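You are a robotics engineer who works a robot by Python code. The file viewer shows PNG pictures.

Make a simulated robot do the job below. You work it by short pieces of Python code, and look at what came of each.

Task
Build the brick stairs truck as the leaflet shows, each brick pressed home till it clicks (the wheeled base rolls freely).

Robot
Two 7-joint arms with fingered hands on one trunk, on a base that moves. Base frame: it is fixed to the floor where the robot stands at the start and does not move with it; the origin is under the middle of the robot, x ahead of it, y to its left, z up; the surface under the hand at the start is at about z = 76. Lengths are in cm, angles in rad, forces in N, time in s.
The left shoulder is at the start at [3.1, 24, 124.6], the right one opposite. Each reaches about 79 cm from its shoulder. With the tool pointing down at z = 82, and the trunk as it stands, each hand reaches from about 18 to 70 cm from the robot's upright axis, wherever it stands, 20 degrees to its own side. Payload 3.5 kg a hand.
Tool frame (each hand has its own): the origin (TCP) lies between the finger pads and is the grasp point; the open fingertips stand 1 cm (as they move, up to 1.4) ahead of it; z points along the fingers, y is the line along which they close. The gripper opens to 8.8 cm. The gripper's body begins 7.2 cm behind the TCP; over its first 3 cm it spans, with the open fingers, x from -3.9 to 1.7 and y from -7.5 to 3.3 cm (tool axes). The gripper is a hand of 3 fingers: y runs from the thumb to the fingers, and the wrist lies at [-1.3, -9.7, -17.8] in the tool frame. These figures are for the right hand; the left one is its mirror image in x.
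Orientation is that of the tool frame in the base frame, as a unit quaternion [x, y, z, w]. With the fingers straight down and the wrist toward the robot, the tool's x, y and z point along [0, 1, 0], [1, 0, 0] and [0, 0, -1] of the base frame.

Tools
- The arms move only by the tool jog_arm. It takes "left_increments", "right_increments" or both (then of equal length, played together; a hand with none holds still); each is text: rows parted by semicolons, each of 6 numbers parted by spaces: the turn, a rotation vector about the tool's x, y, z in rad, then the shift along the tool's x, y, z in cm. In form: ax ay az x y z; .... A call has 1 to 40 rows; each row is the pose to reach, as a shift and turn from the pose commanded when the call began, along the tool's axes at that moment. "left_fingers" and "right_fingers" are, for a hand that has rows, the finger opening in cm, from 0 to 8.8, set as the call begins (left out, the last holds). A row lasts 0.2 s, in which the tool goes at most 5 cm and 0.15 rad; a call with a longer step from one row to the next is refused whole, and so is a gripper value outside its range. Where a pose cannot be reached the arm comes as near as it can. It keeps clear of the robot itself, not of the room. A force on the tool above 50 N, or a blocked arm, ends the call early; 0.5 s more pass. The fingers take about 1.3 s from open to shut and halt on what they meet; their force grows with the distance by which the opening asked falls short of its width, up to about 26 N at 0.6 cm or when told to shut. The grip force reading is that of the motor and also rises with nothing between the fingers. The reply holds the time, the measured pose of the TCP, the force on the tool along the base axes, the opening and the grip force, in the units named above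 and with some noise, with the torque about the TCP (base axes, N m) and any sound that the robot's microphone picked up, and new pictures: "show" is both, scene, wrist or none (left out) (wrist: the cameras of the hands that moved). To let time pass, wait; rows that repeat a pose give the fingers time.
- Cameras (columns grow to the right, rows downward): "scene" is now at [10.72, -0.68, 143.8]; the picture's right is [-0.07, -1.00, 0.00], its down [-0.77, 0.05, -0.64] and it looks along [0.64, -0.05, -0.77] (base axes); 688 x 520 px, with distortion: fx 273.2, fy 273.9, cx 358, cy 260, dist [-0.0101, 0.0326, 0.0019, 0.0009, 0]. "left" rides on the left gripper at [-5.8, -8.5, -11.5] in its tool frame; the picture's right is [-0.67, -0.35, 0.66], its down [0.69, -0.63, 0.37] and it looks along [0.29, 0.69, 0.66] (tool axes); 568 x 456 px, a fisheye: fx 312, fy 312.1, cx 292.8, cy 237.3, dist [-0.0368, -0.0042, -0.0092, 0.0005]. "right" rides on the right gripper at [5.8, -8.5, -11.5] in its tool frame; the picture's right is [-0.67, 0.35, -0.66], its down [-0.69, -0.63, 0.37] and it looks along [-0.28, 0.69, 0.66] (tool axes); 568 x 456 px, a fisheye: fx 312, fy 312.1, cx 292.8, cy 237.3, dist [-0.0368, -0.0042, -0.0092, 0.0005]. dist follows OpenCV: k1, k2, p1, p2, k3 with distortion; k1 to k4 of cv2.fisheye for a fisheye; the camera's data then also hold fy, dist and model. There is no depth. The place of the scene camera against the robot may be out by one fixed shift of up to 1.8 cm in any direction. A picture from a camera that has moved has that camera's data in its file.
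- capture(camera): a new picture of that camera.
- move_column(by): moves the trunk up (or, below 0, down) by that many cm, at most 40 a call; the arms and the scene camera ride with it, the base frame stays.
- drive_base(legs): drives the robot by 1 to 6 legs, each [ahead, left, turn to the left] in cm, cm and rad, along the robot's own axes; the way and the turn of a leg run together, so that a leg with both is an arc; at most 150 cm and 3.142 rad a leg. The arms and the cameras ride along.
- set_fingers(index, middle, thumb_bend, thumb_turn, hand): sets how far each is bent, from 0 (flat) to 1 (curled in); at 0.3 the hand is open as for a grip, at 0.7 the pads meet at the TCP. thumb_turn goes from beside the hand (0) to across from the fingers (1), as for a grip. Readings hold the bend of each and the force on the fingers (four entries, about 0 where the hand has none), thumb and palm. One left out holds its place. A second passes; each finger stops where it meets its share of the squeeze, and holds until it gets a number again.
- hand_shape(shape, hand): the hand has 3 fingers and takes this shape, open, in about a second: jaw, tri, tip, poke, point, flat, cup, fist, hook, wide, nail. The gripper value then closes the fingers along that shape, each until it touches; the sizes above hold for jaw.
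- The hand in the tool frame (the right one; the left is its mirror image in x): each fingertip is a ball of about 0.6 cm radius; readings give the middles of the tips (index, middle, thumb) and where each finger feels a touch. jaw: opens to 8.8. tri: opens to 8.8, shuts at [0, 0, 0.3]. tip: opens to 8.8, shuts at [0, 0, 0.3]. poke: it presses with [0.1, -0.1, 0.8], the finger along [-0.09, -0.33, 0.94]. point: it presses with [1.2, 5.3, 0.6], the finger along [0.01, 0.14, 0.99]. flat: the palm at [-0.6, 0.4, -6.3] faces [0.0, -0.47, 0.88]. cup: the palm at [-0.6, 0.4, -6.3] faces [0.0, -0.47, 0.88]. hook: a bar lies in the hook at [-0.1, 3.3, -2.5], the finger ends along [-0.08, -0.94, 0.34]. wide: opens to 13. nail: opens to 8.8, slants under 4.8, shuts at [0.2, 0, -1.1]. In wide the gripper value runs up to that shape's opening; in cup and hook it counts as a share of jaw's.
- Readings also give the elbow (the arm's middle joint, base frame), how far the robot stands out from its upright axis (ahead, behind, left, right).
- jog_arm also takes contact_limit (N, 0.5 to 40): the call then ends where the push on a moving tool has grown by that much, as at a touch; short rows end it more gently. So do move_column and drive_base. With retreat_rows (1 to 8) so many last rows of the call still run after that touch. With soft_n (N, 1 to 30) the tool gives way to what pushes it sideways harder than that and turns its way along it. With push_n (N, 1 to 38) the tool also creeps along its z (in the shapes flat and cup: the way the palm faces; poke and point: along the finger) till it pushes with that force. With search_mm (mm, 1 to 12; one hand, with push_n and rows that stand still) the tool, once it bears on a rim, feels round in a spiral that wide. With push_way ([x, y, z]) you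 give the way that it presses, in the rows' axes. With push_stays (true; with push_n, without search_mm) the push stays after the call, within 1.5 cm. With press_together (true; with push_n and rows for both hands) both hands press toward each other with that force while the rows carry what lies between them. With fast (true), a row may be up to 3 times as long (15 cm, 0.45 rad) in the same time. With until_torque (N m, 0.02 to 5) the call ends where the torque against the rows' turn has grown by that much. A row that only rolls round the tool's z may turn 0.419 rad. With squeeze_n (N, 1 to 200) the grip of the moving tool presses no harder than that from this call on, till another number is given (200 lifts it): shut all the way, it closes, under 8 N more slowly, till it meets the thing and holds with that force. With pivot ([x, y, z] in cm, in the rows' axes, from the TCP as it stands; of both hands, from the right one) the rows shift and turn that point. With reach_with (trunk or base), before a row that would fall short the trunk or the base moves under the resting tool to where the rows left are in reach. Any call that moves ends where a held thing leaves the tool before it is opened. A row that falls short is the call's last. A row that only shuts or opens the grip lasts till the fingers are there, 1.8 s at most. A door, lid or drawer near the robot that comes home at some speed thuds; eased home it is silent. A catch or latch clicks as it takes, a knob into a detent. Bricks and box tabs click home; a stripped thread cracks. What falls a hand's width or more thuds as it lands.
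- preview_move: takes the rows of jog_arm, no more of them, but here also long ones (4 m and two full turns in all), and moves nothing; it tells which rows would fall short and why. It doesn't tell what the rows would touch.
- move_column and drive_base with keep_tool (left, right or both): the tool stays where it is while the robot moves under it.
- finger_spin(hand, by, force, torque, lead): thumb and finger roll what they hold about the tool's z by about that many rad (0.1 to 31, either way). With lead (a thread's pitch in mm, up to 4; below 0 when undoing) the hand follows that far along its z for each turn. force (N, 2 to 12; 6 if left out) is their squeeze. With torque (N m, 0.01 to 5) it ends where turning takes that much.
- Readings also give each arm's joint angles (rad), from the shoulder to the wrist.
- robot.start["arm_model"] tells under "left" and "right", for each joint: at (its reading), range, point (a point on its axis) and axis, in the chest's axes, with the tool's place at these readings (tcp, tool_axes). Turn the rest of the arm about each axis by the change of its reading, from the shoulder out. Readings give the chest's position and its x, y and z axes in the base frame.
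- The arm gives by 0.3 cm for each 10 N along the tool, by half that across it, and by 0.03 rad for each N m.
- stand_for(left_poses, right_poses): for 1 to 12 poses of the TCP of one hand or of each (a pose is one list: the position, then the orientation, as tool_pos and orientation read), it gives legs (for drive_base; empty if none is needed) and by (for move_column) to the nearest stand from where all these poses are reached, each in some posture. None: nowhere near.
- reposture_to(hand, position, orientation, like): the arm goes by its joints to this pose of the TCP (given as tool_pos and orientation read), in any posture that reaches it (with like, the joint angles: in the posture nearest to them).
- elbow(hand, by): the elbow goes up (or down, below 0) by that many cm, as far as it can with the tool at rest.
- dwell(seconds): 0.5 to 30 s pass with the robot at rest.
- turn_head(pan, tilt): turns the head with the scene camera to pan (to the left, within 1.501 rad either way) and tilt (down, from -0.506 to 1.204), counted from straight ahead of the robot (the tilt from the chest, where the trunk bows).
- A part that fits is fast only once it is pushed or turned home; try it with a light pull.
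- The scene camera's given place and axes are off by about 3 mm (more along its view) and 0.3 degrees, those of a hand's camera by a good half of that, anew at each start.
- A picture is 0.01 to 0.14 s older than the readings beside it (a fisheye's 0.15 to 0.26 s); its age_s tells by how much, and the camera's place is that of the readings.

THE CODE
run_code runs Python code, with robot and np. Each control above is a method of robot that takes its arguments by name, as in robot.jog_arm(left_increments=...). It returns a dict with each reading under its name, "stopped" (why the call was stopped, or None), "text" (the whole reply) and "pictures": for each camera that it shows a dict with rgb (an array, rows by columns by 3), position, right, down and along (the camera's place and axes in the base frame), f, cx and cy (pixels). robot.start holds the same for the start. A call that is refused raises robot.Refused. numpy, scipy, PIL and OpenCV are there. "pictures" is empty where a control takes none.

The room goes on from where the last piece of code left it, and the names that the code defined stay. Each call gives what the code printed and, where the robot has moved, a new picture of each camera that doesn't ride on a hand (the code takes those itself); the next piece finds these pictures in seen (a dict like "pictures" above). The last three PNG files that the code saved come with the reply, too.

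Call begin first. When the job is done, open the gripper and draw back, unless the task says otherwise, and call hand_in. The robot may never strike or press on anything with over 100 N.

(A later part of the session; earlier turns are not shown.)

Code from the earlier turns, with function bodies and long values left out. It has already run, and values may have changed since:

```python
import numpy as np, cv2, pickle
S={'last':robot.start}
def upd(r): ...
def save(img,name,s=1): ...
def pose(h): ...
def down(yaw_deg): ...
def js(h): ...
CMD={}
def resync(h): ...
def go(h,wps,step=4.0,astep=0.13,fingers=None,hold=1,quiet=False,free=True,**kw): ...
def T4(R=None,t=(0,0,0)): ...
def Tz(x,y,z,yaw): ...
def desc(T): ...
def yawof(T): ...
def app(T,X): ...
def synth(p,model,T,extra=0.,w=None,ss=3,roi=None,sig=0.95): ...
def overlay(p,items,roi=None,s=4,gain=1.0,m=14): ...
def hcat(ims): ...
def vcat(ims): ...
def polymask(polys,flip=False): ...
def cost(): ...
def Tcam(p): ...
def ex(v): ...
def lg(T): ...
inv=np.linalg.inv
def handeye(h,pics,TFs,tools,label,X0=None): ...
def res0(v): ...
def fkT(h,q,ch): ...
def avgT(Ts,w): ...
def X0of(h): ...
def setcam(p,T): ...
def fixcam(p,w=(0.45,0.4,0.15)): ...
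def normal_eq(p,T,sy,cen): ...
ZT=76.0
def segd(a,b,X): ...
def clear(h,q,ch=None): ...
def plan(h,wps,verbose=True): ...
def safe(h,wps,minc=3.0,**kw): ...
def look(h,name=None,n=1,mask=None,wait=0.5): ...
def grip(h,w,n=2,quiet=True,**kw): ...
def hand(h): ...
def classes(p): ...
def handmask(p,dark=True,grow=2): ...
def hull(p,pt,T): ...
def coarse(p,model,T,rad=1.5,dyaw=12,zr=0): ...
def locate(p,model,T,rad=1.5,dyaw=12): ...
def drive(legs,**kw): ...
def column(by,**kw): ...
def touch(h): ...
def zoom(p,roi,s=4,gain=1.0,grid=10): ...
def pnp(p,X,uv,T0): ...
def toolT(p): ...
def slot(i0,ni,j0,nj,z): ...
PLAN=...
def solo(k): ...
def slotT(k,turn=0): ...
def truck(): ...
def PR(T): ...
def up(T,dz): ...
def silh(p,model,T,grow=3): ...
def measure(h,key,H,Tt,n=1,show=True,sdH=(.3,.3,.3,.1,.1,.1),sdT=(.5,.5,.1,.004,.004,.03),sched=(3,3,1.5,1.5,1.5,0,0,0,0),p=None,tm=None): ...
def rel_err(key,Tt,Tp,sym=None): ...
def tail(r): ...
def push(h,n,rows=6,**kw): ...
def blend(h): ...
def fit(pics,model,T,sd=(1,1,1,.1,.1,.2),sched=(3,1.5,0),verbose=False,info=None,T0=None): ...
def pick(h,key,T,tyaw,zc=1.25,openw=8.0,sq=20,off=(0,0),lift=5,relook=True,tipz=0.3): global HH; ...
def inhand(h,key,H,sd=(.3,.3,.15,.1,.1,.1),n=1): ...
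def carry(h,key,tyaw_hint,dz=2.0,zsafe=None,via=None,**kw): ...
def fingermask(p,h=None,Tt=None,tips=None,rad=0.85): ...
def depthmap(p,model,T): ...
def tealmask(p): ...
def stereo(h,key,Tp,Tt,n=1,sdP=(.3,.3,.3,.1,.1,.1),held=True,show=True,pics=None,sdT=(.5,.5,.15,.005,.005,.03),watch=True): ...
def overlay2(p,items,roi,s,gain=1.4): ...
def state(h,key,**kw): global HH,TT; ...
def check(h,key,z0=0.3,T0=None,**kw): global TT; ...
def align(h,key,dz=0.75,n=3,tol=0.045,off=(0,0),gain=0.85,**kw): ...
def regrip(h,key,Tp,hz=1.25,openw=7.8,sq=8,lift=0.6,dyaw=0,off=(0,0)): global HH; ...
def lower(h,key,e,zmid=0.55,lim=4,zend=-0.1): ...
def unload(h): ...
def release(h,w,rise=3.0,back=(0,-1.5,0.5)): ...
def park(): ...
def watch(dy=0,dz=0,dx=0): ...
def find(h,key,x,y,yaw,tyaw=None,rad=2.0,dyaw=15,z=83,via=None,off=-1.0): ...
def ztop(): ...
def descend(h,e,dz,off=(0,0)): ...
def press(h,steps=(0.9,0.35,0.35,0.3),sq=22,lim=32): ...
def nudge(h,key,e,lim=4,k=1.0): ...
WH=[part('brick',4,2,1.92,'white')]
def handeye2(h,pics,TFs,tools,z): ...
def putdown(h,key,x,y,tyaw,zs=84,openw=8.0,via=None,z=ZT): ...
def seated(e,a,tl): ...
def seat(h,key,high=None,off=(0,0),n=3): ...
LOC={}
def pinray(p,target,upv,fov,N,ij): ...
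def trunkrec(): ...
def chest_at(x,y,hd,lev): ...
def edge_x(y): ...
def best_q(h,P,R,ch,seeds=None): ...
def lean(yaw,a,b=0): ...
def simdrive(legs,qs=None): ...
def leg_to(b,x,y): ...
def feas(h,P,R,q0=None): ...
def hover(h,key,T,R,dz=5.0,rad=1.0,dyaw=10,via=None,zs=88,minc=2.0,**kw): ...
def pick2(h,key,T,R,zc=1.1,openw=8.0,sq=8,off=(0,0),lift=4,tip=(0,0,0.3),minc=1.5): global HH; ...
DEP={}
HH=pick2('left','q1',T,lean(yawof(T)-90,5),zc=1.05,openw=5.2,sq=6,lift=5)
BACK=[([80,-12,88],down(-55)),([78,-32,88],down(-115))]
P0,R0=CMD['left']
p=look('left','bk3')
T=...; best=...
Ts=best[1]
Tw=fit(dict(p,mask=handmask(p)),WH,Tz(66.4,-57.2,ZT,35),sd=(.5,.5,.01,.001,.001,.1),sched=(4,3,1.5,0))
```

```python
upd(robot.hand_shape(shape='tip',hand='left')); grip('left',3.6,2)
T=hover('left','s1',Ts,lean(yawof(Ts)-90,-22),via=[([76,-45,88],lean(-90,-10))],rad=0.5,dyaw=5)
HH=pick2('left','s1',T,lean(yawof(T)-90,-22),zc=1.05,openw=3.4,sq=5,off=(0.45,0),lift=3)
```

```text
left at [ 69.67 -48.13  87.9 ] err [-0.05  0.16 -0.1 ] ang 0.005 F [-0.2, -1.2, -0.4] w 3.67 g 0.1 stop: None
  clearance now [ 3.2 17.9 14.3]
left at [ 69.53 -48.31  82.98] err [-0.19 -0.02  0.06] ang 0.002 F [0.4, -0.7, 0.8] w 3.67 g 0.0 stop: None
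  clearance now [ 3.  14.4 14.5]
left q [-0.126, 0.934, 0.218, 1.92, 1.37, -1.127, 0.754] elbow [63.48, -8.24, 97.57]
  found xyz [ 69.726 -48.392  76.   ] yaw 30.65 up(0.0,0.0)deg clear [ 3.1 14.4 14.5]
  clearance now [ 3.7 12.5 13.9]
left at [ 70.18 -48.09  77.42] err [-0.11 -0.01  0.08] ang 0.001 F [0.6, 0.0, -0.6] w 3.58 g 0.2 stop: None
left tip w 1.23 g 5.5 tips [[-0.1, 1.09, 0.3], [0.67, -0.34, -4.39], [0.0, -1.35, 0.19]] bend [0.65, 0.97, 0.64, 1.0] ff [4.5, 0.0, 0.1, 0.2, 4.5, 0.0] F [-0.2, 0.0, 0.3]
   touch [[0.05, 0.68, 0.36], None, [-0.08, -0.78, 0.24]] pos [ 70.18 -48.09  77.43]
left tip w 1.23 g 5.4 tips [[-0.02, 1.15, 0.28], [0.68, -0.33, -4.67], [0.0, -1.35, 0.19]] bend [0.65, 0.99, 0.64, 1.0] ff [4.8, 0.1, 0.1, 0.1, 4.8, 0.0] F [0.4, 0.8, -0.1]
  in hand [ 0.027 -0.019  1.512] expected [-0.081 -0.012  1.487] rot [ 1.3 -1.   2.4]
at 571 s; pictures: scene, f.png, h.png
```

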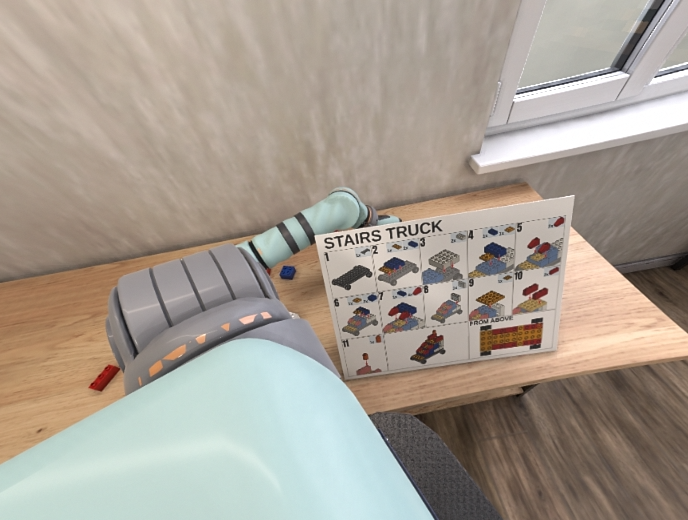

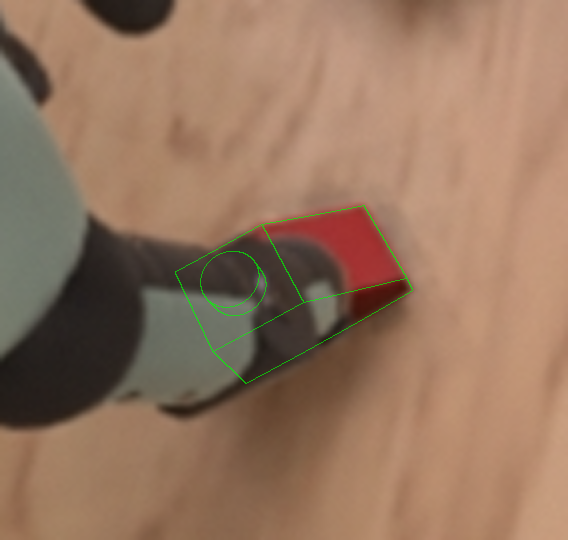

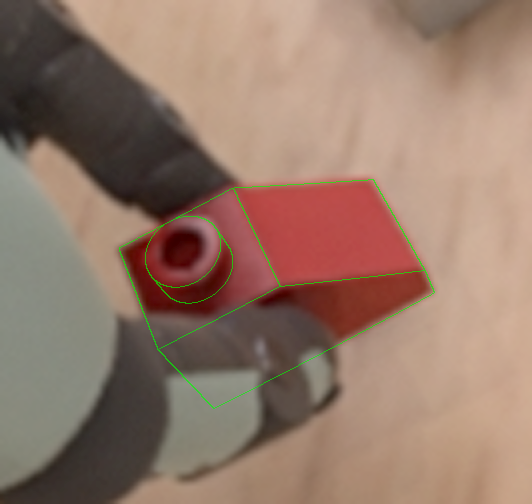

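```python
DEP['sl_d']=putdown('left','s1',73.5,-11,-143,zs=84,openw=3.4,via=[([76,-40,84],lean(-85,-22)),([76,-24,84],lean(-125,-22))]); js('left'); print(desc(DEP['sl_d']))
P0,R0=CMD['left']; safe('left',(P0+[0,0,4],R0))
upd(robot.hand_shape(shape='jaw',hand='left')); grip('left',8.2,2)
safe('left',[([77,-34,87],lean(-135,5)),([73,-52,86],lean(-143,20))],step=3.5,astep=0.12,minc=2,hold=2); js('left')
for a in (20,27,33): print(a,feas('left',(Tw[0,3],Tw[1,3],77.4),lean(yawof(Tw)-180,a)))
```

```text
left at [ 73.77 -11.45  78.23] err [-0.03 -0.03  0.01] ang 0.004 F [0.4, 1.3, -0.5] w 1.14 g 5.3 stop: None
left at [ 73.79 -11.49  77.44] err [-0.01 -0.07  0.52] ang 0.004 F [0.1, 0.3, 0.8] w 1.22 g 5.5 stop: stopped in row 8 (left hand): the force on the tool changed by as much as was asked; the commanded pose now lies on the row's line, as far along as the tool got
left tip w 1.22 g 5.5 tips [[-0.02, 1.15, 0.28], [0.68, -0.33, -4.67], [-0.06, -1.28, 0.25]] bend [0.65, 0.99, 0.64, 1.0] ff [5.4, 0.0, 0.1, 0.1, 5.4, 0.0] F [0.1, 0.3, 0.8]
left q [-0.658, 1.072, 0.588, 1.386, 2.717, -2.327, -0.904] elbow [62.08, 1.95, 106.41]
xyz [ 73.5 -11.   76. ] yaw -55.91 up(0.0,-0.0)deg
left at [ 73.76 -11.56  86.07] err [-0.04 -0.08 -0.28] ang 0.006 F [-0.1, 0.4, 0.1] w 3.37 g 0.0 stop: None
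left at [ 72.81 -51.73  86.08] err [-0.19  0.27  0.08] ang 0.002 F [0.0, 0.1, -0.5] w 8.18 g 0.1 stop: None
  clearance now [ 3.3 12.9  8.9]
left q [0.229, 0.846, 0.314, 1.632, 1.913, -1.747, -0.853] elbow [64.69, -17.76, 95.36]
20 clear [-3.8  7.9 13.3] e 0.0 marg 1.01(j2) elb 1.50 | every row is in reach left fingertips at the last pose, as now bent (b
27 clear [-4.3  6.7 14.7] e 0.0 marg 0.93(j4) elb 1.58 | every row is in reach left fingertips at the last pose, as now bent (b
33 clear [-5.3  5.7 15.9] e 0.0 marg 0.88(j4) elb 1.63 | every row is in reach left fingertips at the last pose, as now bent (b
at 587 s; pictures: scene
```

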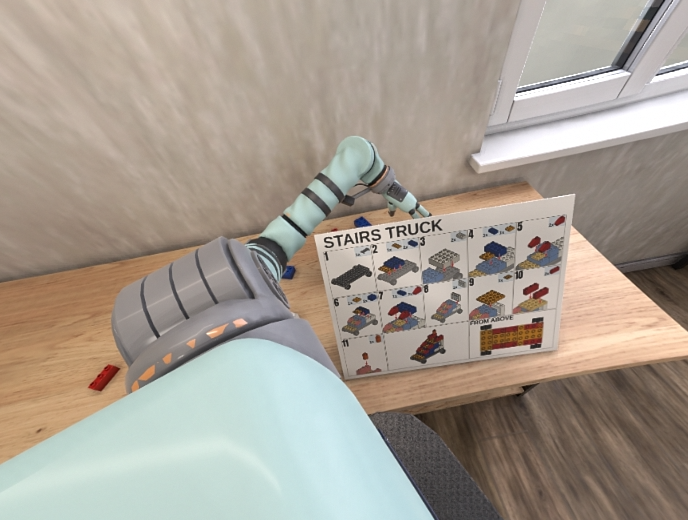

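```python
r=upd(robot.elbow(hand='left',by=14)); js('left'); print(clear('left',r['left_joint angles']),pose('left')[0],CMD['left'][0])
for a in (10,20,27): print(a,feas('left',(Tw[0,3],Tw[1,3],77.4),lean(yawof(Tw)-180,a)))
print(feas('left',(Tw[0,3],Tw[1,3],77.4),lean(yawof(Tw)-90,-30)))
```

```text
left q [0.218, 1.417, -0.278, 1.623, 2.231, -0.993, -1.196] elbow [70.47, -15.07, 109.51]
[ 8.177 21.664  8.719] [ 72.84 -51.76  85.98] [ 72.953 -51.932  86.02 ]
10 clear [ 0.4 13.6 11.3] e 0.0 marg 0.77(j5) elb 1.38 | every row is in reach left fingertips at the last pose, as now bent (b
20 clear [ 2.2 13.  13.3] e 0.0 marg 0.93(j5) elb 1.52 | every row is in reach left fingertips at the last pose, as now bent (b
27 clear [ 3.4 12.3 14.7] e 0.0 marg 0.92(j4) elb 1.59 | every row is in reach left fingertips at the last pose, as now bent (b
clear [ 3.3 10.7 15. ] e 0.0 marg 0.84(j4) elb 1.67 | every row is in reach left fingertips at the last pose, as now bent (b
at 588 s; pictures: scene
```

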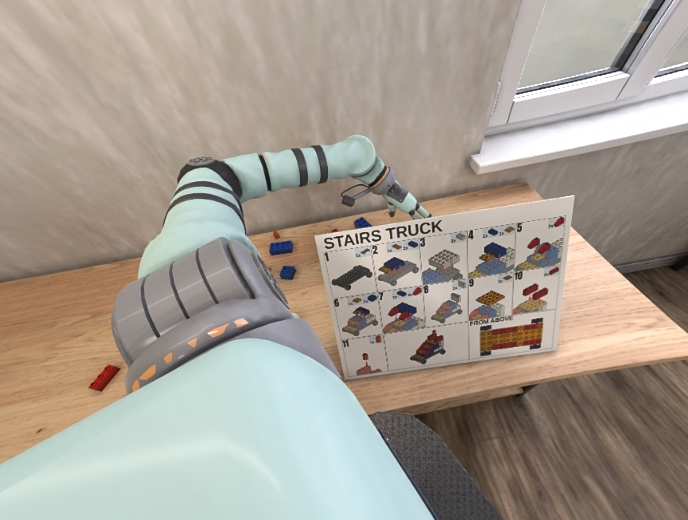

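```python
Rw=lean(yawof(Tw)-180,27)
safe('left',([70,-56,84.5],Rw),step=1.5,hold=2,minc=2.5); js('left')
safe('left',([Tw[0,3],Tw[1,3],81.5],Rw),step=1.0,hold=2,minc=2.5,contact_limit=5); js('left')
p=look('left'); S['p']=p
T=fit(dict(p,mask=handmask(p)),WH,Tw,sd=(.5,.5,.01,.001,.001,.1),sched=(3,1.5,0)); print(desc(T))
save(overlay(p,[(WH,T)],s=4,m=30),'a')
if np.linalg.norm(T[:2,3]-Tw[:2,3])<0.5:
    HH=pick2('left','w2',T,lean(yawof(T)-180,27),zc=1.1,openw=8.0,sq=8,lift=4,minc=2.0); js('left')
```

```text
left at [ 69.88 -55.92  84.51] err [-0.12  0.08  0.01] ang 0.003 F [-0.3, -0.1, -0.2] w 8.18 g 0.0 stop: None
  clearance now [ 6.  19.4 12. ]
left q [0.298, 1.309, -0.344, 1.672, 2.002, -0.874, -1.183] elbow [70.21, -16.63, 106.51]
left at [ 66.85 -57.48  81.58] err [-0.11 -0.    0.08] ang 0.003 F [0.1, 0.3, -0.5] w 8.18 g 0.0 stop: None
  clearance now [ 4.3 16.5 14.6]
left q [0.347, 1.225, -0.429, 1.684, 1.841, -0.819, -1.101] elbow [69.6, -18.28, 103.94]
xyz [ 66.841 -57.626  76.017] yaw 33.89 up(0.0,0.0)deg
  clearance now [ 4.  14.9 14.7]
left at [ 66.91 -57.52  77.27] err [ 0.06 -0.09 -0.09] ang 0.003 F [0.5, 0.3, -0.1] w 7.91 g 0.0 stop: None
left jaw w 6.01 g 7.7 tips [[-0.5, 3.54, 0.35], [0.93, 3.66, 0.36], [0.0, -3.61, 0.29]] bend [0.43, 0.43, 0.43, 0.99] ff [5.6, 2.1, 0.1, 0.0, 7.6, 0.2] F [0.2, -0.1, 0.2]
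   touch [[-0.47, 3.08, 0.32], [0.87, 3.25, 0.41], [-0.04, -3.16, 0.24]] pos [ 66.92 -57.52  77.28]
left jaw w 6.02 g 8.3 tips [[-0.5, 3.54, 0.35], [0.93, 3.66, 0.36], [0.0, -3.61, 0.29]] bend [0.43, 0.43, 0.43, 0.99] ff [5.4, 2.2, 0.0, 0.0, 7.6, 0.1] F [0.0, 0.7, -0.2]
  in hand [-0.613 -0.001  1.144] expected [-0.477  0.118  1.249] rot [-0.1 -0.9  0.7]
left q [0.349, 1.213, -0.428, 1.674, 1.85, -0.829, -1.117] elbow [69.35, -18.29, 103.73]
at 599 s; pictures: scene, a.png, h.png
```

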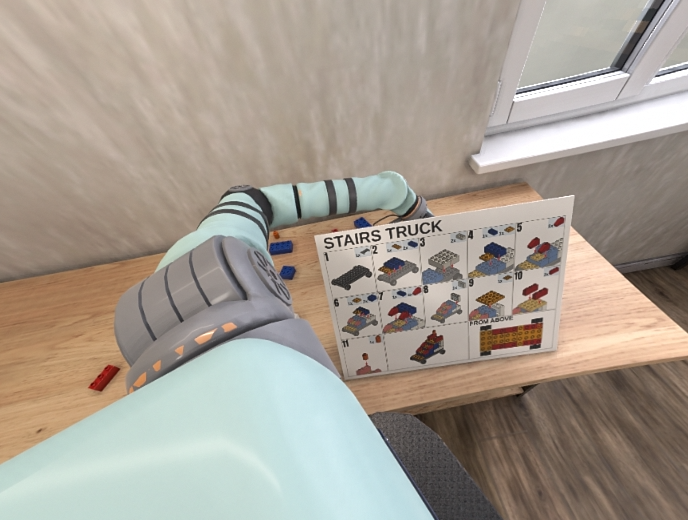

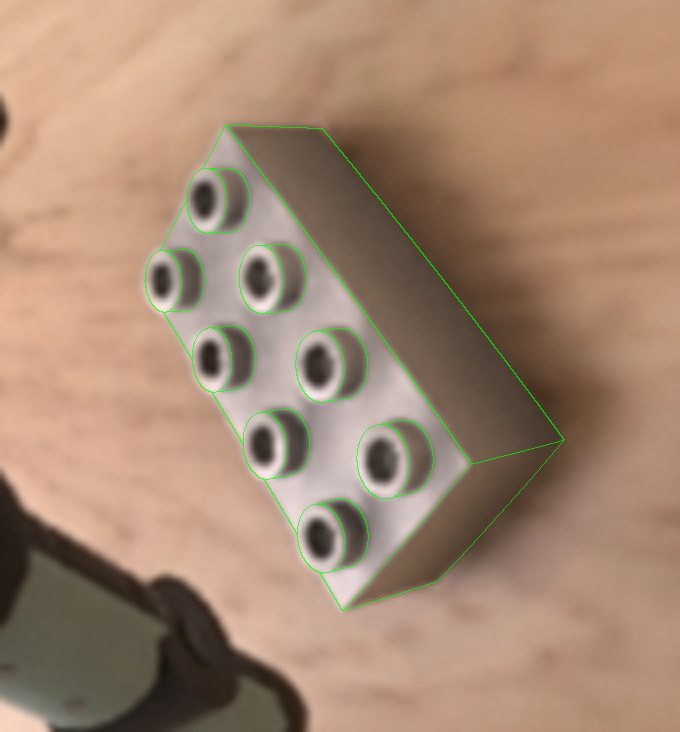

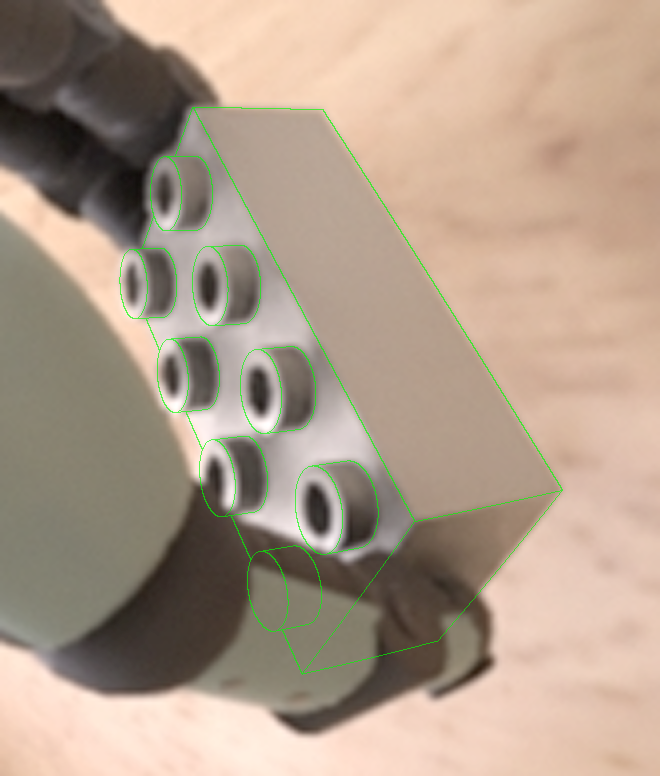

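```python
DEP['white_b']=putdown('left','w2',76.5,-2.5,-147,zs=84,openw=8.0,via=[([75,-50,84],lean(-145,27)),([76,-25,84],lean(-145,27))]); js('left'); print(desc(DEP['white_b']))
P0,R0=CMD['left']; safe('left',[(P0+[0,0,4],R0),([79,-22,88],lean(-100,10))],step=3.5); js('left')
for a in (0,15): print(feas('left',(84.5,-43.3,77.3),lean(-74.3,a)))
```

```text
left at [76.59 -2.71 78.04] err [ 0.08 -0.21 -0.06] ang 0.006 F [-0.7, -0.3, -0.3] w 6.0 g 8.3 stop: None
left at [76.52 -2.5  77.26] err [0.01 0.   0.46] ang 0.006 F [-0.1, -1.0, 0.2] w 5.97 g 7.8 stop: stopped in row 8 (left hand): the force on the tool changed by as much as was asked; the commanded pose now lies on the row's line, as far along as the tool got
left jaw w 5.97 g 7.8 tips [[-0.5, 3.54, 0.35], [0.93, 3.66, 0.36], [0.15, -3.71, 0.28]] bend [0.44, 0.43, 0.43, 1.0] ff [5.2, 1.8, 0.0, 0.0, 7.2, 0.1] F [-0.1, -1.0, 0.2]
left q [-0.833, 0.721, 0.986, 1.251, 2.698, -2.149, -1.923] elbow [52.62, 7.81, 104.0]
xyz [76.5 -2.5 76. ] yaw 32.31 up(0.0,0.0)deg
left at [ 79.26 -22.09  87.75] err [ 0.26 -0.09 -0.25] ang 0.011 F [-1.1, 0.8, -0.5] w 7.93 g 0.0 stop: None
left q [-0.799, 0.874, 0.913, 1.852, 2.098, -1.335, -0.733] elbow [56.68, 5.97, 105.28]
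clear [ 8.8 13.6  2.3] e 0.0 marg 1.11(j4) elb 1.40 | every row is in reach left fingertips at the last pose, as now bent (b
clear [ 8.2 12.7  3.5] e 0.0 marg 0.93(j4) elb 1.58 | every row is in reach left fingertips at the last pose, as now bent (b
at 613 s; pictures: scene
```

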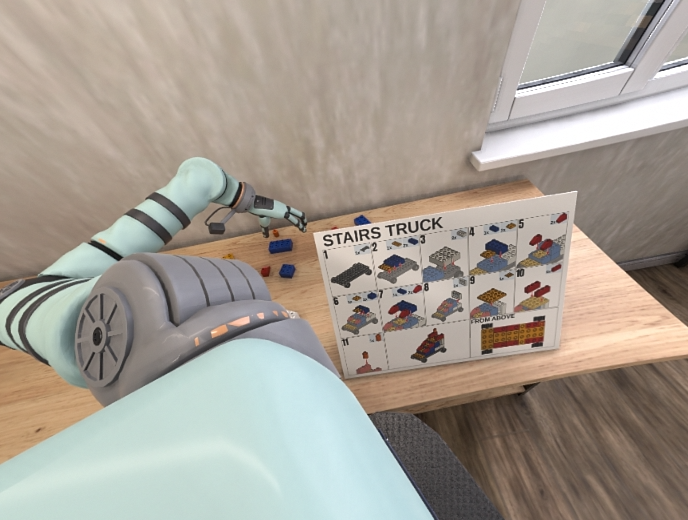

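```python
T=hover('left','b3',LOC['blue_d'][0],lean(-74.3,10),rad=0.5,dyaw=4,zs=86,fingers=6.5)
HH=pick2('left','b3',T,lean(yawof(T)-90,10),zc=1.05,openw=5.0,sq=7,lift=4)
DEP['blue_d']=putdown('left','b3',76,6,-72,zs=84,openw=4.8); print(desc(DEP['blue_d']))
T=hover('left','b3',LOC['blue_c'][0],lean(-13,0,0),rad=0.5,dyaw=4,zs=86,fingers=5.5)
HH=pick2('left','b3',T,lean(yawof(T)-90,0),zc=1.05,openw=4.8,sq=7,lift=4)
DEP['blue_c']=putdown('left','b3',76,13,-72,zs=84,openw=4.6); print(desc(DEP['blue_c']))
```

```text
left at [ 84.71 -42.87  85.89] err [ 0.23  0.43 -0.11] ang 0.006 F [-0.3, -0.6, -1.0] w 6.79 g 0.1 stop: None
left at [ 84.15 -43.46  82.93] err [-0.33 -0.16  0.01] ang 0.003 F [1.6, -1.2, -0.2] w 6.79 g 0.0 stop: None
left q [-0.115, 1.152, 0.225, 1.648, 1.347, -1.052, 0.171] elbow [67.11, -8.78, 102.33]
  found xyz [ 84.573 -43.248  76.002] yaw 15.73 up(-0.0,-0.0)deg clear [10.3 18.6  3.8]
left at [ 84.55 -43.29  77.53] err [-0.05 -0.14  0.2 ] ang 0.004 F [0.3, 0.2, 0.7] w 5.14 g 0.0 stop: None
left jaw w 2.6 g 7.2 tips [[-0.48, 1.67, 0.25], [0.86, 1.86, 0.35], [-0.02, -2.22, 0.28]] bend [0.6, 0.59, 0.56, 1.0] ff [4.8, 2.7, 0.0, 0.0, 7.3, 0.1] F [0.1, 0.3, -0.3]
   touch [[-0.54, 1.42, 0.29], [0.91, 1.38, 0.3], [0.02, -1.88, 0.26]] pos [ 84.54 -43.32  77.5 ]
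left jaw w 2.49 g 6.9 tips [[-0.48, 1.67, 0.25], [0.91, 1.78, 0.37], [-0.02, -2.22, 0.28]] bend [0.6, 0.59, 0.56, 1.0] ff [5.0, 3.0, 0.1, 0.1, 8.1, 0.0] F [-0.5, 0.7, -0.5]
  in hand [-0.298 -0.184  1.516] expected [-0.272  0.056  1.354] rot [ 0.4 -1.4  0.6]
left at [76.31  5.76 78.59] err [ 0.26 -0.07  0.24] ang 0.007 F [0.4, 0.0, 0.6] w 2.51 g 7.0 stop: None
left at [76.1   5.74 77.39] err [ 0.05 -0.09  0.34] ang 0.007 F [0.8, -0.6, 1.5] w 2.53 g 7.0 stop: stopped in row 10 (left hand): the force on the tool changed by as much as was asked; the commanded pose now lies on the row's line, as far along as the tool got
left jaw w 2.53 g 7.0 tips [[-0.4, 1.63, 0.26], [0.92, 1.74, 0.27], [0.1, -2.31, 0.28]] bend [0.61, 0.6, 0.56, 1.0] ff [4.9, 3.6, 0.0, 0.1, 8.3, 0.0] F [0.8, -0.6, 1.5]
xyz [76.  6. 76.] yaw 17.46 up(0.0,0.0)deg
left at [ 86.51 -18.05  85.98] err [ 0.03  0.07 -0.02] ang 0.006 F [1.0, -0.2, -0.2] w 5.39 g 0.0 stop: None
left at [ 86.54 -18.16  82.81] err [ 0.06 -0.04 -0.11] ang 0.004 F [0.2, 0.9, -0.3] w 5.39 g 0.0 stop: None
left q [-0.524, 0.654, 0.878, 1.888, 1.059, -1.436, 0.925] elbow [54.42, 2.17, 96.23]
  found xyz [ 86.405 -18.145  75.999] yaw 77.11 up(-0.0,0.0)deg clear [14.6 13.9  2.8]
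left at [ 86.44 -18.19  77.36] err [ 0.06 -0.04  0.02] ang 0.002 F [-0.6, 0.6, 0.1] w 4.74 g 0.0 stop: None
left jaw w 2.83 g 7.2 tips [[-0.53, 1.96, 0.29], [1.02, 2.04, 0.26], [-0.04, -1.97, 0.22]] bend [0.58, 0.57, 0.56, 1.0] ff [3.8, 2.4, 0.1, 0.0, 6.4, 0.0] F [0.1, -0.3, -0.2]
   touch [[-0.47, 1.61, 0.31], [0.97, 1.42, 0.37], [-0.02, -1.62, 0.18]] pos [ 86.43 -18.18  77.36]
left jaw w 2.83 g 7.2 tips [[-0.53, 1.96, 0.29], [1.02, 2.04, 0.26], [-0.04, -1.97, 0.22]] bend [0.58, 0.57, 0.56, 1.0] ff [3.8, 2.5, 0.1, 0.0, 6.5, 0.0] F [-0.6, -0.6, 0.2]
  in hand [0.073 0.198 1.576] expected [0.017 0.009 1.344] rot [-0.8 -3.3  2. ]
left at [75.73 13.14 78.51] err [-0.06  0.02  0.14] ang 0.006 F [-0.1, -0.6, -0.3] w 2.74 g 6.9 stop: None
left at [75.77 13.12 77.36] err [-0.02  0.    0.29] ang 0.006 F [-0.3, -1.6, 0.9] w 2.75 g 7.4 stop: stopped in row 10 (left hand): the force on the tool changed by as much as was asked; the commanded pose now lies on the row's line, as far along as the tool got
left jaw w 2.75 g 7.4 tips [[-0.53, 1.96, 0.29], [0.9, 1.91, 0.25], [-0.08, -2.11, 0.32]] bend [0.59, 0.59, 0.57, 1.0] ff [4.2, 2.3, 0.0, 0.0, 6.6, 0.0] F [-0.3, -1.6, 0.9]
xyz [76. 13. 76.] yaw 15.99 up(0.0,0.0)deg
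at 661 s; pictures: scene, f.png, h.png
```

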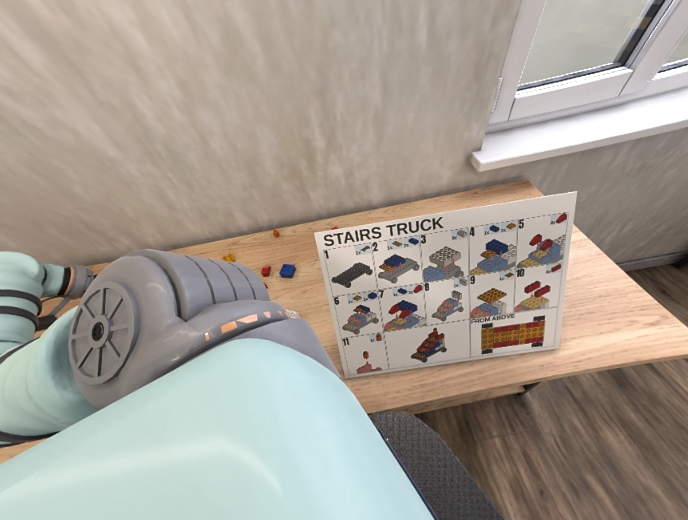

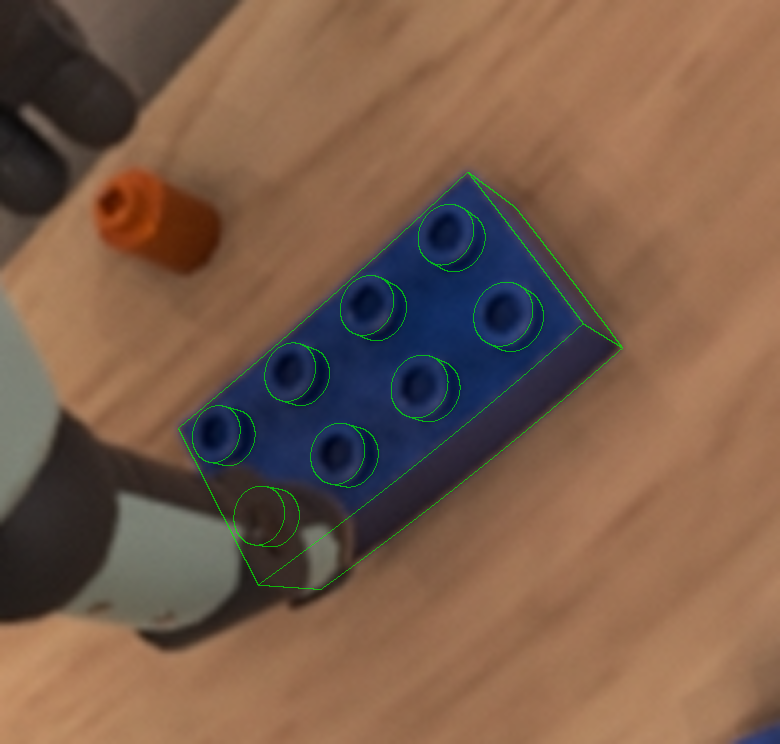

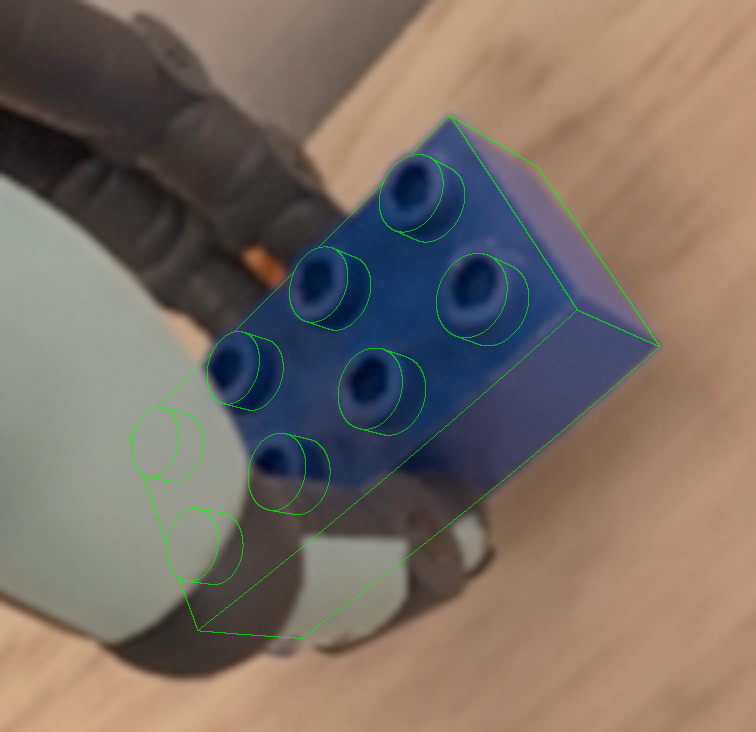

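```python
P0,R0=CMD['left']; safe('left',(P0+[0,0,3],R0),quiet=True)
upd(robot.hand_shape(shape='tip',hand='left')); grip('left',5.0,2)
T=hover('left','s1',LOC['sl_c'][0],lean(-85.5,15),rad=0.5,dyaw=4,zs=86)
HH=pick2('left','s1',T,lean(yawof(T)+90,15),zc=1.05,openw=3.4,sq=5,off=(0.45,0),lift=4)
DEP['sl_c']=putdown('left','s1',83.5,1.5,-22,zs=83,openw=3.2); print(desc(DEP['sl_c']))
T=hover('left','s1',LOC['sl_b'][0],lean(-105.5,0),rad=0.5,dyaw=4,zs=85,fingers=5.0)
HH=pick2('left','s1',T,lean(yawof(T)+90,0),zc=1.05,openw=3.4,sq=5,off=(0.45,0),lift=4)
DEP['sl_b']=putdown('left','s1',81,-8.5,-15,zs=82,openw=3.2); print(desc(DEP['sl_b']))
```

```text
left at [ 86.17 -34.79  86.03] err [-0.03 -0.21  0.03] ang 0.005 F [0.3, 0.2, 0.0] w 5.11 g 0.0 stop: None
left at [ 86.18 -34.56  82.83] err [-0.02  0.02 -0.09] ang 0.004 F [0.4, -0.5, -0.2] w 5.11 g 0.0 stop: None
left q [-0.178, 0.791, 0.698, 1.662, 1.494, -1.41, -0.398] elbow [60.82, -6.65, 94.91]
  found xyz [ 86.259 -34.638  76.001] yaw -175.16 up(-0.0,0.0)deg clear [11.6 12.4  3.9]
left at [ 85.66 -34.51  77.35] err [-0.08  0.11 -0.02] ang 0.004 F [0.4, 0.1, 0.3] w 3.41 g 0.1 stop: None
left tip w 1.16 g 5.2 tips [[-0.02, 0.95, 0.27], [0.7, -0.2, -4.44], [-0.02, -1.34, 0.18]] bend [0.65, 0.97, 0.64, 1.0] ff [4.7, 0.0, 0.0, 0.1, 4.6, 0.0] F [0.3, 0.9, 0.2]
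   touch [[-0.04, 0.66, 0.25], None, [-0.01, -0.9, 0.22]] pos [ 85.66 -34.51  77.36]
left tip w 1.16 g 5.2 tips [[-0.02, 0.95, 0.27], [0.7, -0.24, -4.66], [-0.02, -1.34, 0.18]] bend [0.65, 0.99, 0.64, 1.0] ff [4.7, 0.0, 0.0, 0.1, 4.7, 0.0] F [-0.2, 0.3, -1.1]
  in hand [ 0.168 -0.008  1.491] expected [0.155 0.078 1.459] rot [ 0.4 -0.3  1.2]
left at [83.18  0.99 77.85] err [-0.1   0.   -0.34] ang 0.007 F [1.0, 0.1, 0.1] w 1.16 g 4.9 stop: None
left at [83.16  1.01 77.39] err [-0.12  0.02  0.5 ] ang 0.006 F [-0.1, 1.1, 2.0] w 1.18 g 4.8 stop: stopped in row 8 (left hand): the force on the tool changed by as much as was asked; the commanded pose now lies on the row's line, as far along as the tool got
left tip w 1.18 g 4.8 tips [[0.05, 1.15, 0.3], [0.71, -0.28, -4.81], [-0.09, -1.38, 0.17]] bend [0.65, 1.0, 0.63, 1.0] ff [5.1, 0.1, 0.0, 0.0, 5.1, 0.0] F [-0.1, 1.1, 2.0]
xyz [83.5  1.5 76. ] yaw -113.04 up(0.0,-0.0)deg
left at [ 79.3  -13.05  84.74] err [ 0.05 -0.13 -0.26] ang 0.004 F [-0.1, 0.2, 0.1] w 5.0 g 0.1 stop: None
left at [ 79.29 -12.99  82.71] err [ 0.04 -0.07 -0.21] ang 0.004 F [0.1, -0.3, 0.5] w 5.0 g 0.1 stop: None
left q [-0.658, 0.761, 0.969, 1.51, 2.306, -1.843, -0.867] elbow [55.49, 4.76, 100.96]
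  found xyz [ 79.177 -13.083  76.001] yaw 164.69 up(-0.0,0.0)deg clear [18.  17.6  9.3]
left at [ 78.78 -12.98  77.35] err [ 0.03 -0.11 -0.06] ang 0.006 F [-0.5, 0.5, 0.8] w 3.54 g 0.1 stop: None
left tip w 1.14 g 5.1 tips [[-0.08, 1.05, 0.37], [0.78, -0.28, -4.39], [0.0, -1.39, 0.2]] bend [0.65, 0.97, 0.63, 1.0] ff [4.7, 0.0, 0.1, 0.1, 4.6, 0.0] F [-0.3, 0.5, 0.1]
   touch [[-0.01, 0.57, 0.36], None, [-0.08, -0.88, 0.19]] pos [ 78.79 -12.97  77.36]
left tip w 0.99 g 5.2 tips [[-0.08, 1.05, 0.37], [0.82, -0.26, -4.84], [-0.13, -1.43, 0.28]] bend [0.65, 0.99, 0.64, 1.0] ff [4.7, 0.0, 0.1, 0.0, 4.7, 0.0] F [0.0, -0.5, -0.1]
  in hand [ 0.455 -0.038  1.471] expected [0.453 0.075 1.402] rot [-1.1 -0.8  0.3]
left at [80.94 -9.2  78.24] err [-0.   -0.22 -0.02] ang 0.003 F [-0.4, 0.1, -0.1] w 1.0 g 5.4 stop: None
left at [80.98 -8.94 77.36] err [0.04 0.04 0.4 ] ang 0.001 F [-0.4, -0.6, 1.8] w 1.05 g 5.2 stop: stopped in row 9 (left hand): the force on the tool changed by as much as was asked; the commanded pose now lies on the row's line, as far along as the tool got
left tip w 1.05 g 5.2 tips [[-0.08, 1.05, 0.37], [0.82, -0.26, -4.84], [-0.04, -1.4, 0.3]] bend [0.66, 0.99, 0.64, 1.0] ff [5.1, 0.0, 0.0, 0.1, 5.1, 0.0] F [-0.4, -0.6, 1.8]
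xyz [81.  -8.5 76. ] yaw -105.31 up(0.0,-0.0)deg
at 711 s; pictures: scene, f.png, h.png
```

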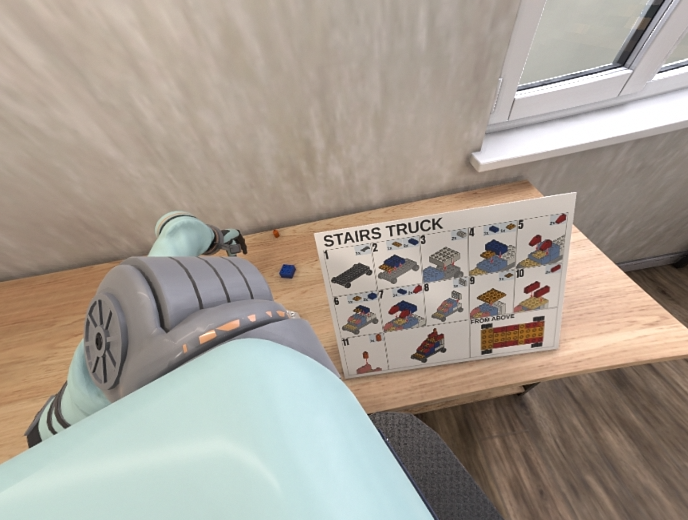

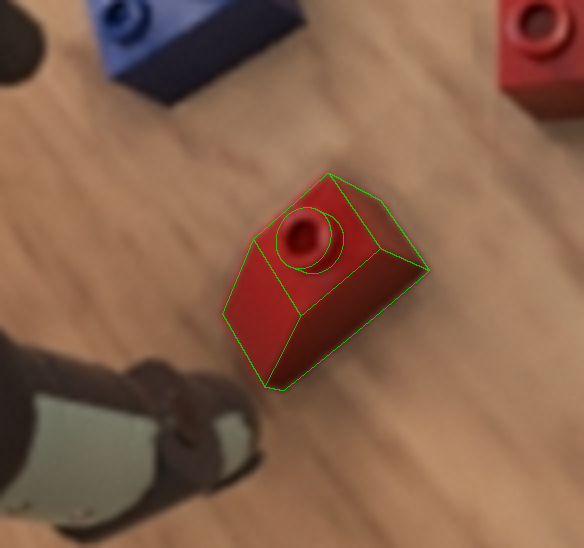

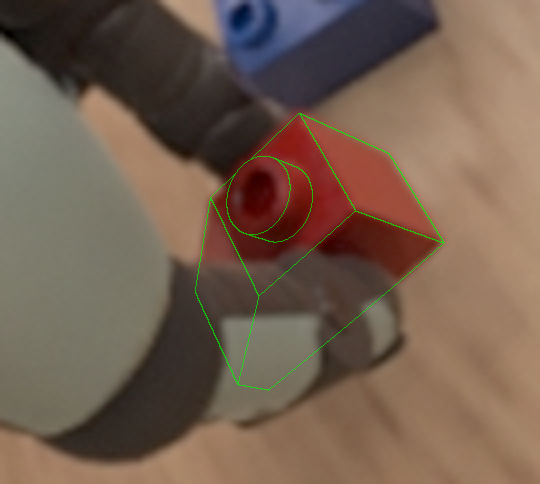

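```python
Ro=lean(-92,28); print(feas('left',(92.5,-17.4,77.4),Ro))
T=hover('left','or',LOC['orange'][0],Ro,rad=0.6,dyaw=0,zs=84,dz=3.5,fingers=4.5,via=[([84,-16,84],Ro)])
HH=pick2('left','or',T,Ro,zc=1.05,openw=3.2,sq=4,lift=3)
```

```text
clear [15.2 11.8  0.9] e 0.0 marg 0.76(j1) elb 1.27 | every row is in reach left fingertips at the last pose, as now bent (b
left at [ 92.45 -17.45  83.84] err [-0.09 -0.04 -0.16] ang 0.003 F [-0.1, -0.4, 0.1] w 4.29 g 0.0 stop: None
left at [ 92.66 -17.23  81.37] err [ 0.12  0.18 -0.05] ang 0.003 F [-0.5, -0.3, 0.5] w 4.29 g 0.1 stop: None
left q [-0.443, 0.773, 0.941, 1.365, 1.819, -1.239, -1.21] elbow [58.15, 0.76, 97.99]
  found xyz [ 92.372 -17.506  76.002] yaw -0.00 up(-0.0,-0.0)deg clear [15.8 14.2  0.7]
left at [ 92.33 -17.25  77.29] err [0.17 0.21 0.01] ang 0.003 F [-0.5, -0.5, 0.2] w 2.96 g 0.1 stop: None
left tip w 0.6 g 4.0 tips [[0.01, 1.15, 0.4], [0.73, -0.32, -4.37], [0.01, -1.22, 0.36]] bend [0.63, 0.97, 0.67, 1.0] ff [5.3, 0.0, 0.0, 0.0, 5.4, 0.0] F [0.2, -0.3, 0.4]
   touch [[0.08, 0.72, 0.39], None, [-0.08, -0.82, 0.29]] pos [ 92.33 -17.26  77.32]
left tip w 0.59 g 4.3 tips [[0.01, 1.15, 0.4], [0.78, -0.28, -4.48], [0.01, -1.22, 0.36]] bend [0.63, 0.98, 0.67, 1.0] ff [5.4, 0.0, 0.0, 0.0, 5.3, 0.1] F [0.5, 0.5, -0.3]
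  in hand [-0.401 -0.043  1.198] expected [-0.436  0.076  1.216] rot [ 4.7  1.6 -9.4]
at 724 s; pictures: scene, f.png, h.png
```

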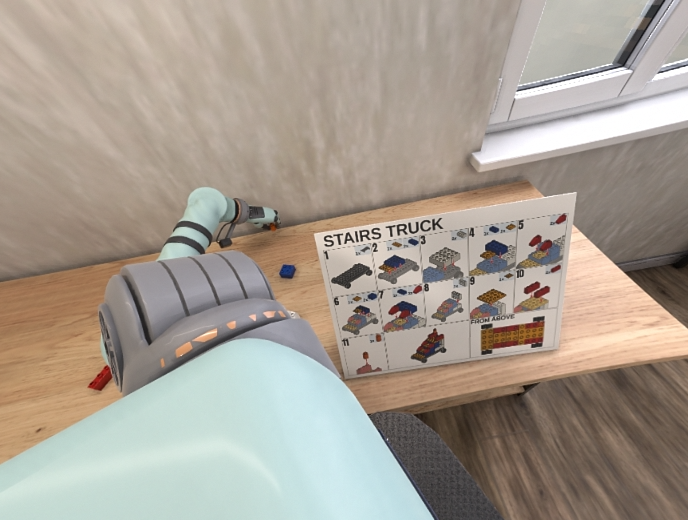

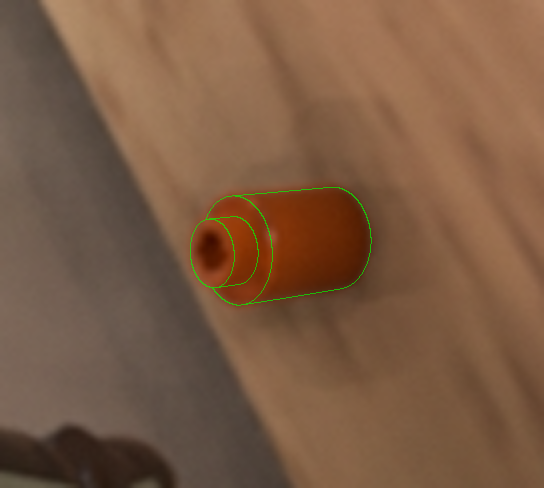

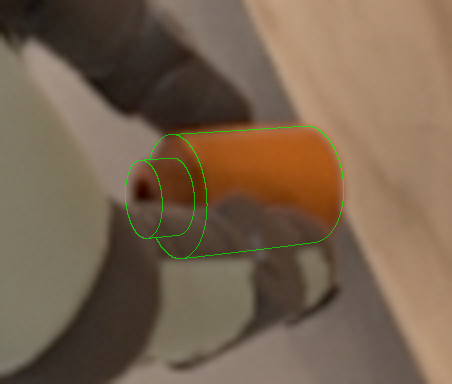

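```python
def putdown2(h,key,x,y,R,zs=82,openw=3.2,z=ZT):
    P0,R0=CMD[h]; P=np.array([x,y,z])-R.apply(HH[:3,3])
    safe(h,[([P0[0],P0[1],max(zs,P0[2])],R0),([P[0],P[1],zs],R),(P+[0,0,0.8],R)],step=2.5,astep=0.1,hold=2)
    r=go(h,(P+[0,0,-0.5],R),step=0.12,contact_limit=2.5,quiet=True); hand(h)
    grip(h,openw,3); P,R=CMD[h]; go(h,(P+[0,0,5],R),step=1.2,hold=2,quiet=True)
putdown2('left','or',82,-15,Ro); DEP['orange']=Tz(82,-15,ZT,0)
p=look('left'); T=locate(p,solo('or'),DEP['orange'],0.6,0); print(desc(T)); save(overlay(p,[(solo('or'),T)],s=4,m=30),'a')
upd(robot.hand_shape(shape='nail',hand='left')); grip('left',4.4,3)
T=hover('left','p1',LOC['y22_b'][0],down(-124.5),rad=0.5,dyaw=4,zs=85,dz=2.5); hand('left')
```

```text
left at [ 81.88 -14.95  78.17] err [0.09 0.09 0.12] ang 0.006 F [0.3, -0.3, -0.3] w 0.59 g 4.4 stop: None
left at [ 81.72 -15.06  77.29] err [-0.07 -0.02  0.54] ang 0.006 F [-0.2, 1.1, 2.0] w 0.59 g 4.0 stop: stopped in row 8 (left hand): the force on the tool changed by as much as was asked; the commanded pose now lies on the row's line, as far along as the tool got
left tip w 0.59 g 4.0 tips [[0.01, 1.15, 0.4], [0.78, -0.28, -4.48], [0.01, -1.22, 0.36]] bend [0.63, 0.98, 0.67, 1.0] ff [5.3, 0.0, 0.0, 0.0, 5.7, 0.0] F [-0.2, 1.1, 2.0]
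xyz [ 82.059 -15.145  76.001] yaw -0.00 up(-0.0,-0.0)deg
left at [ 72.52 -32.24  84.86] err [ 0.19 -0.1  -0.14] ang 0.008 F [0.6, 0.0, -0.5] w 4.43 g 0.0 stop: None
left at [ 72.49 -32.36  79.09] err [ 0.16 -0.22 -0.05] ang 0.004 F [0.2, -0.5, 0.1] w 4.43 g 0.1 stop: None
left q [-0.417, 0.984, 0.438, 1.724, 2.135, -1.473, -0.84] elbow [62.29, -1.95, 100.57]
  found xyz [ 72.32  -32.194  76.003] yaw -34.70 up(-0.0,0.0)deg clear [ 8.7 15.6 10.1]
left nail w 4.43 g 0.0 tips [[0.04, 2.84, -1.06], [0.69, -0.31, -4.0], [-0.02, -2.95, -1.06]] bend [0.57, 0.93, 0.38, 1.0] ff [0.0, 0.0, 0.1, 0.1, 0.1, 0.0] F [0.7, 0.2, 0.6]
at 740 s; pictures: scene, a.png, f.png
```

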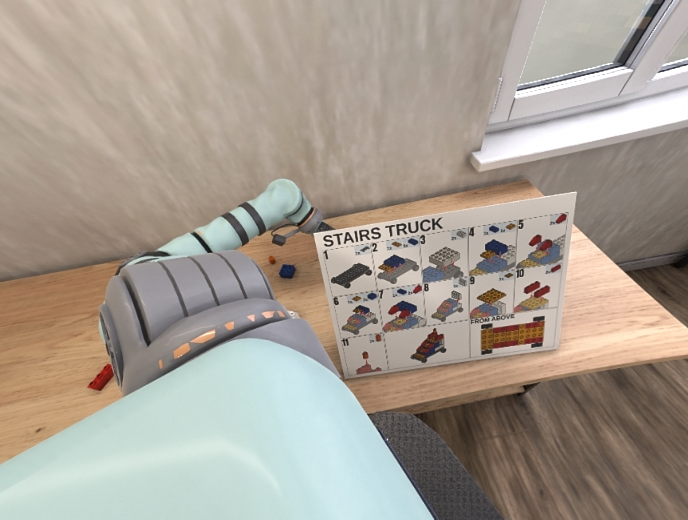

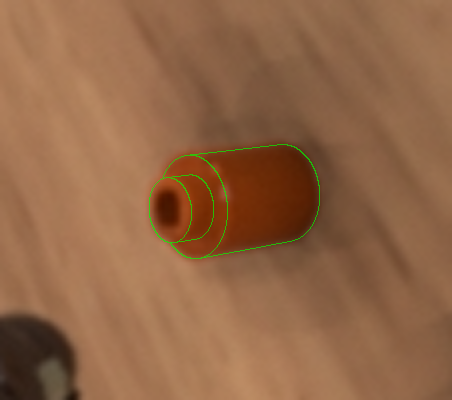

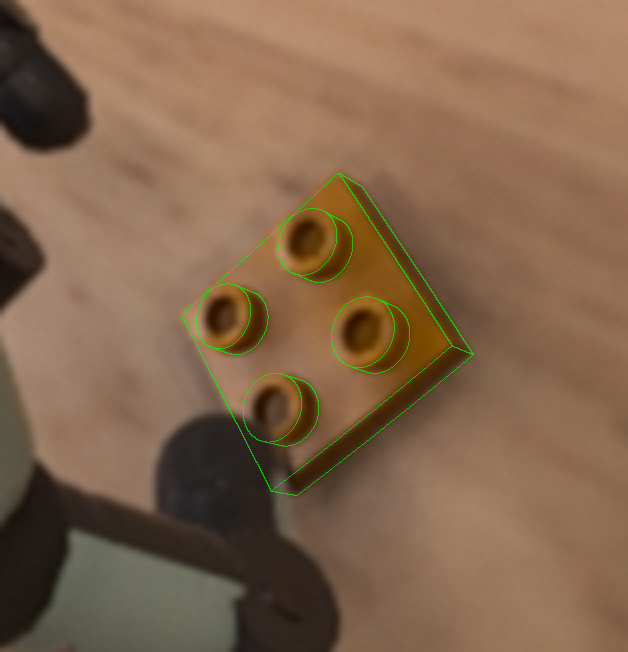

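```python
def nailpick(h,key,T,R,sq=5,pn=3,lift=1.2,openw=None,pre=True):
    global HH
    sg=1 if h=='right' else -1
    c=T[:3,3]-R.apply([0.12*sg,-0.05,0])+(CMD[h][0]-toolT(S['p'])[:3,3])
    go(h,([c[0],c[1],T[2,3]+0.3],R),step=1.0,hold=2,quiet=True,fingers=openw)
    r=go(h,([c[0],c[1],T[2,3]-1.0],R),step=0.15,contact_limit=2.5,quiet=True)
    if pre: r=upd(robot.jog_arm(**{h+'_increments':';'.join(['0 0 0 0 0 0']*4)},push_n=pn)); hand(h); touch(h)
    r=grip(h,0,3,squeeze_n=sq,push_n=pn); hand(h); touch(h)
    resync(h); P,R1=CMD[h]; HH=inv(T4(R1,P))@T
    r=go(h,(P+[0,0,lift],R1),step=0.8,hold=2,quiet=True); hand(h); touch(h)
    return r
R=down(yawof(T)-90)
nailpick('left','p1',T,R)
H0=HH.copy(); HH[2,3]+=0.2
for i in range(3):
    HH=inhand('left','p1',HH,sd=(.3,.3,.3,.15,.15,.1)); touch('left'); print(HH[:3,2].round(3)); upd(robot.dwell(seconds=5))
```

```text
left at [ 72.57 -32.09  75.53] err [0.27 0.06 0.53] ang 0.004 F [-0.1, -0.4, 0.0] w 4.43 g 0.0 stop: stopped in row 7 (left hand): the force on the tool changed by as much as was asked; the commanded pose now lies on the row's line, as far along as the tool got
left nail w 4.4 g 0.0 tips [[-0.04, 2.79, -1.13], [0.69, -0.31, -4.0], [0.02, -2.83, -1.23]] bend [0.57, 0.93, 0.38, 1.0] ff [1.8, 0.1, 0.1, 0.0, 0.4, 0.0] F [0.3, -0.4, 2.6]
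   touch [[-0.28, 2.68, -0.38], None, [0.25, -2.54, -0.37]] pos [ 72.54 -32.1   75.49]
left nail w 2.88 g 5.2 tips [[-0.09, 1.88, -1.04], [0.69, -0.31, -4.0], [-0.09, -2.32, -1.11]] bend [0.7, 0.93, 0.46, 1.0] ff [3.1, 0.0, 0.0, 0.0, 1.7, 0.1] F [0.4, 0.1, 2.4]
   touch [[-0.28, 1.56, -0.69], None, [-0.07, -1.74, -0.94]] pos [ 72.47 -32.27  75.53]
left nail w 2.59 g 5.1 tips [[-0.22, 1.89, -1.07], [0.63, -0.26, -4.81], [-0.08, -2.16, -1.17]] bend [0.7, 1.0, 0.5, 1.0] ff [5.0, 0.0, 0.1, 0.0, 5.1, 0.0] F [0.8, -0.7, 0.8]
   touch [[0.01, 1.53, -0.8], None, [0.07, -1.65, -0.44]] pos [ 72.5  -32.12  76.61]
  in hand [0.082 0.414 0.275] expected [-0.166  0.025 -0.273] rot [-10.3  -3.8   5. ]
   touch [[-0.04, 1.5, -0.89], None, [0.13, -1.72, -0.48]] pos [ 72.5  -32.13  76.61]
[ 0.074 -0.172 -0.982]
  in hand [0.219 0.72  0.632] expected [0.082 0.414 0.275] rot [-2.   0.3 -2.3]
   touch [[-0.14, 1.48, -0.92], None, [0.02, -1.74, -0.43]] pos [ 72.5  -32.13  76.61]
[ 0.061 -0.208 -0.976]
  in hand [0.375 1.098 0.999] expected [0.219 0.72  0.632] rot [-1.9 -0.3  1.9]
   touch [[0.02, 1.51, -0.8], None, [0.09, -1.56, -0.55]] pos [ 72.5  -32.13  76.61]
[ 0.074 -0.239 -0.968]
at 763 s; pictures: scene, h.png
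```

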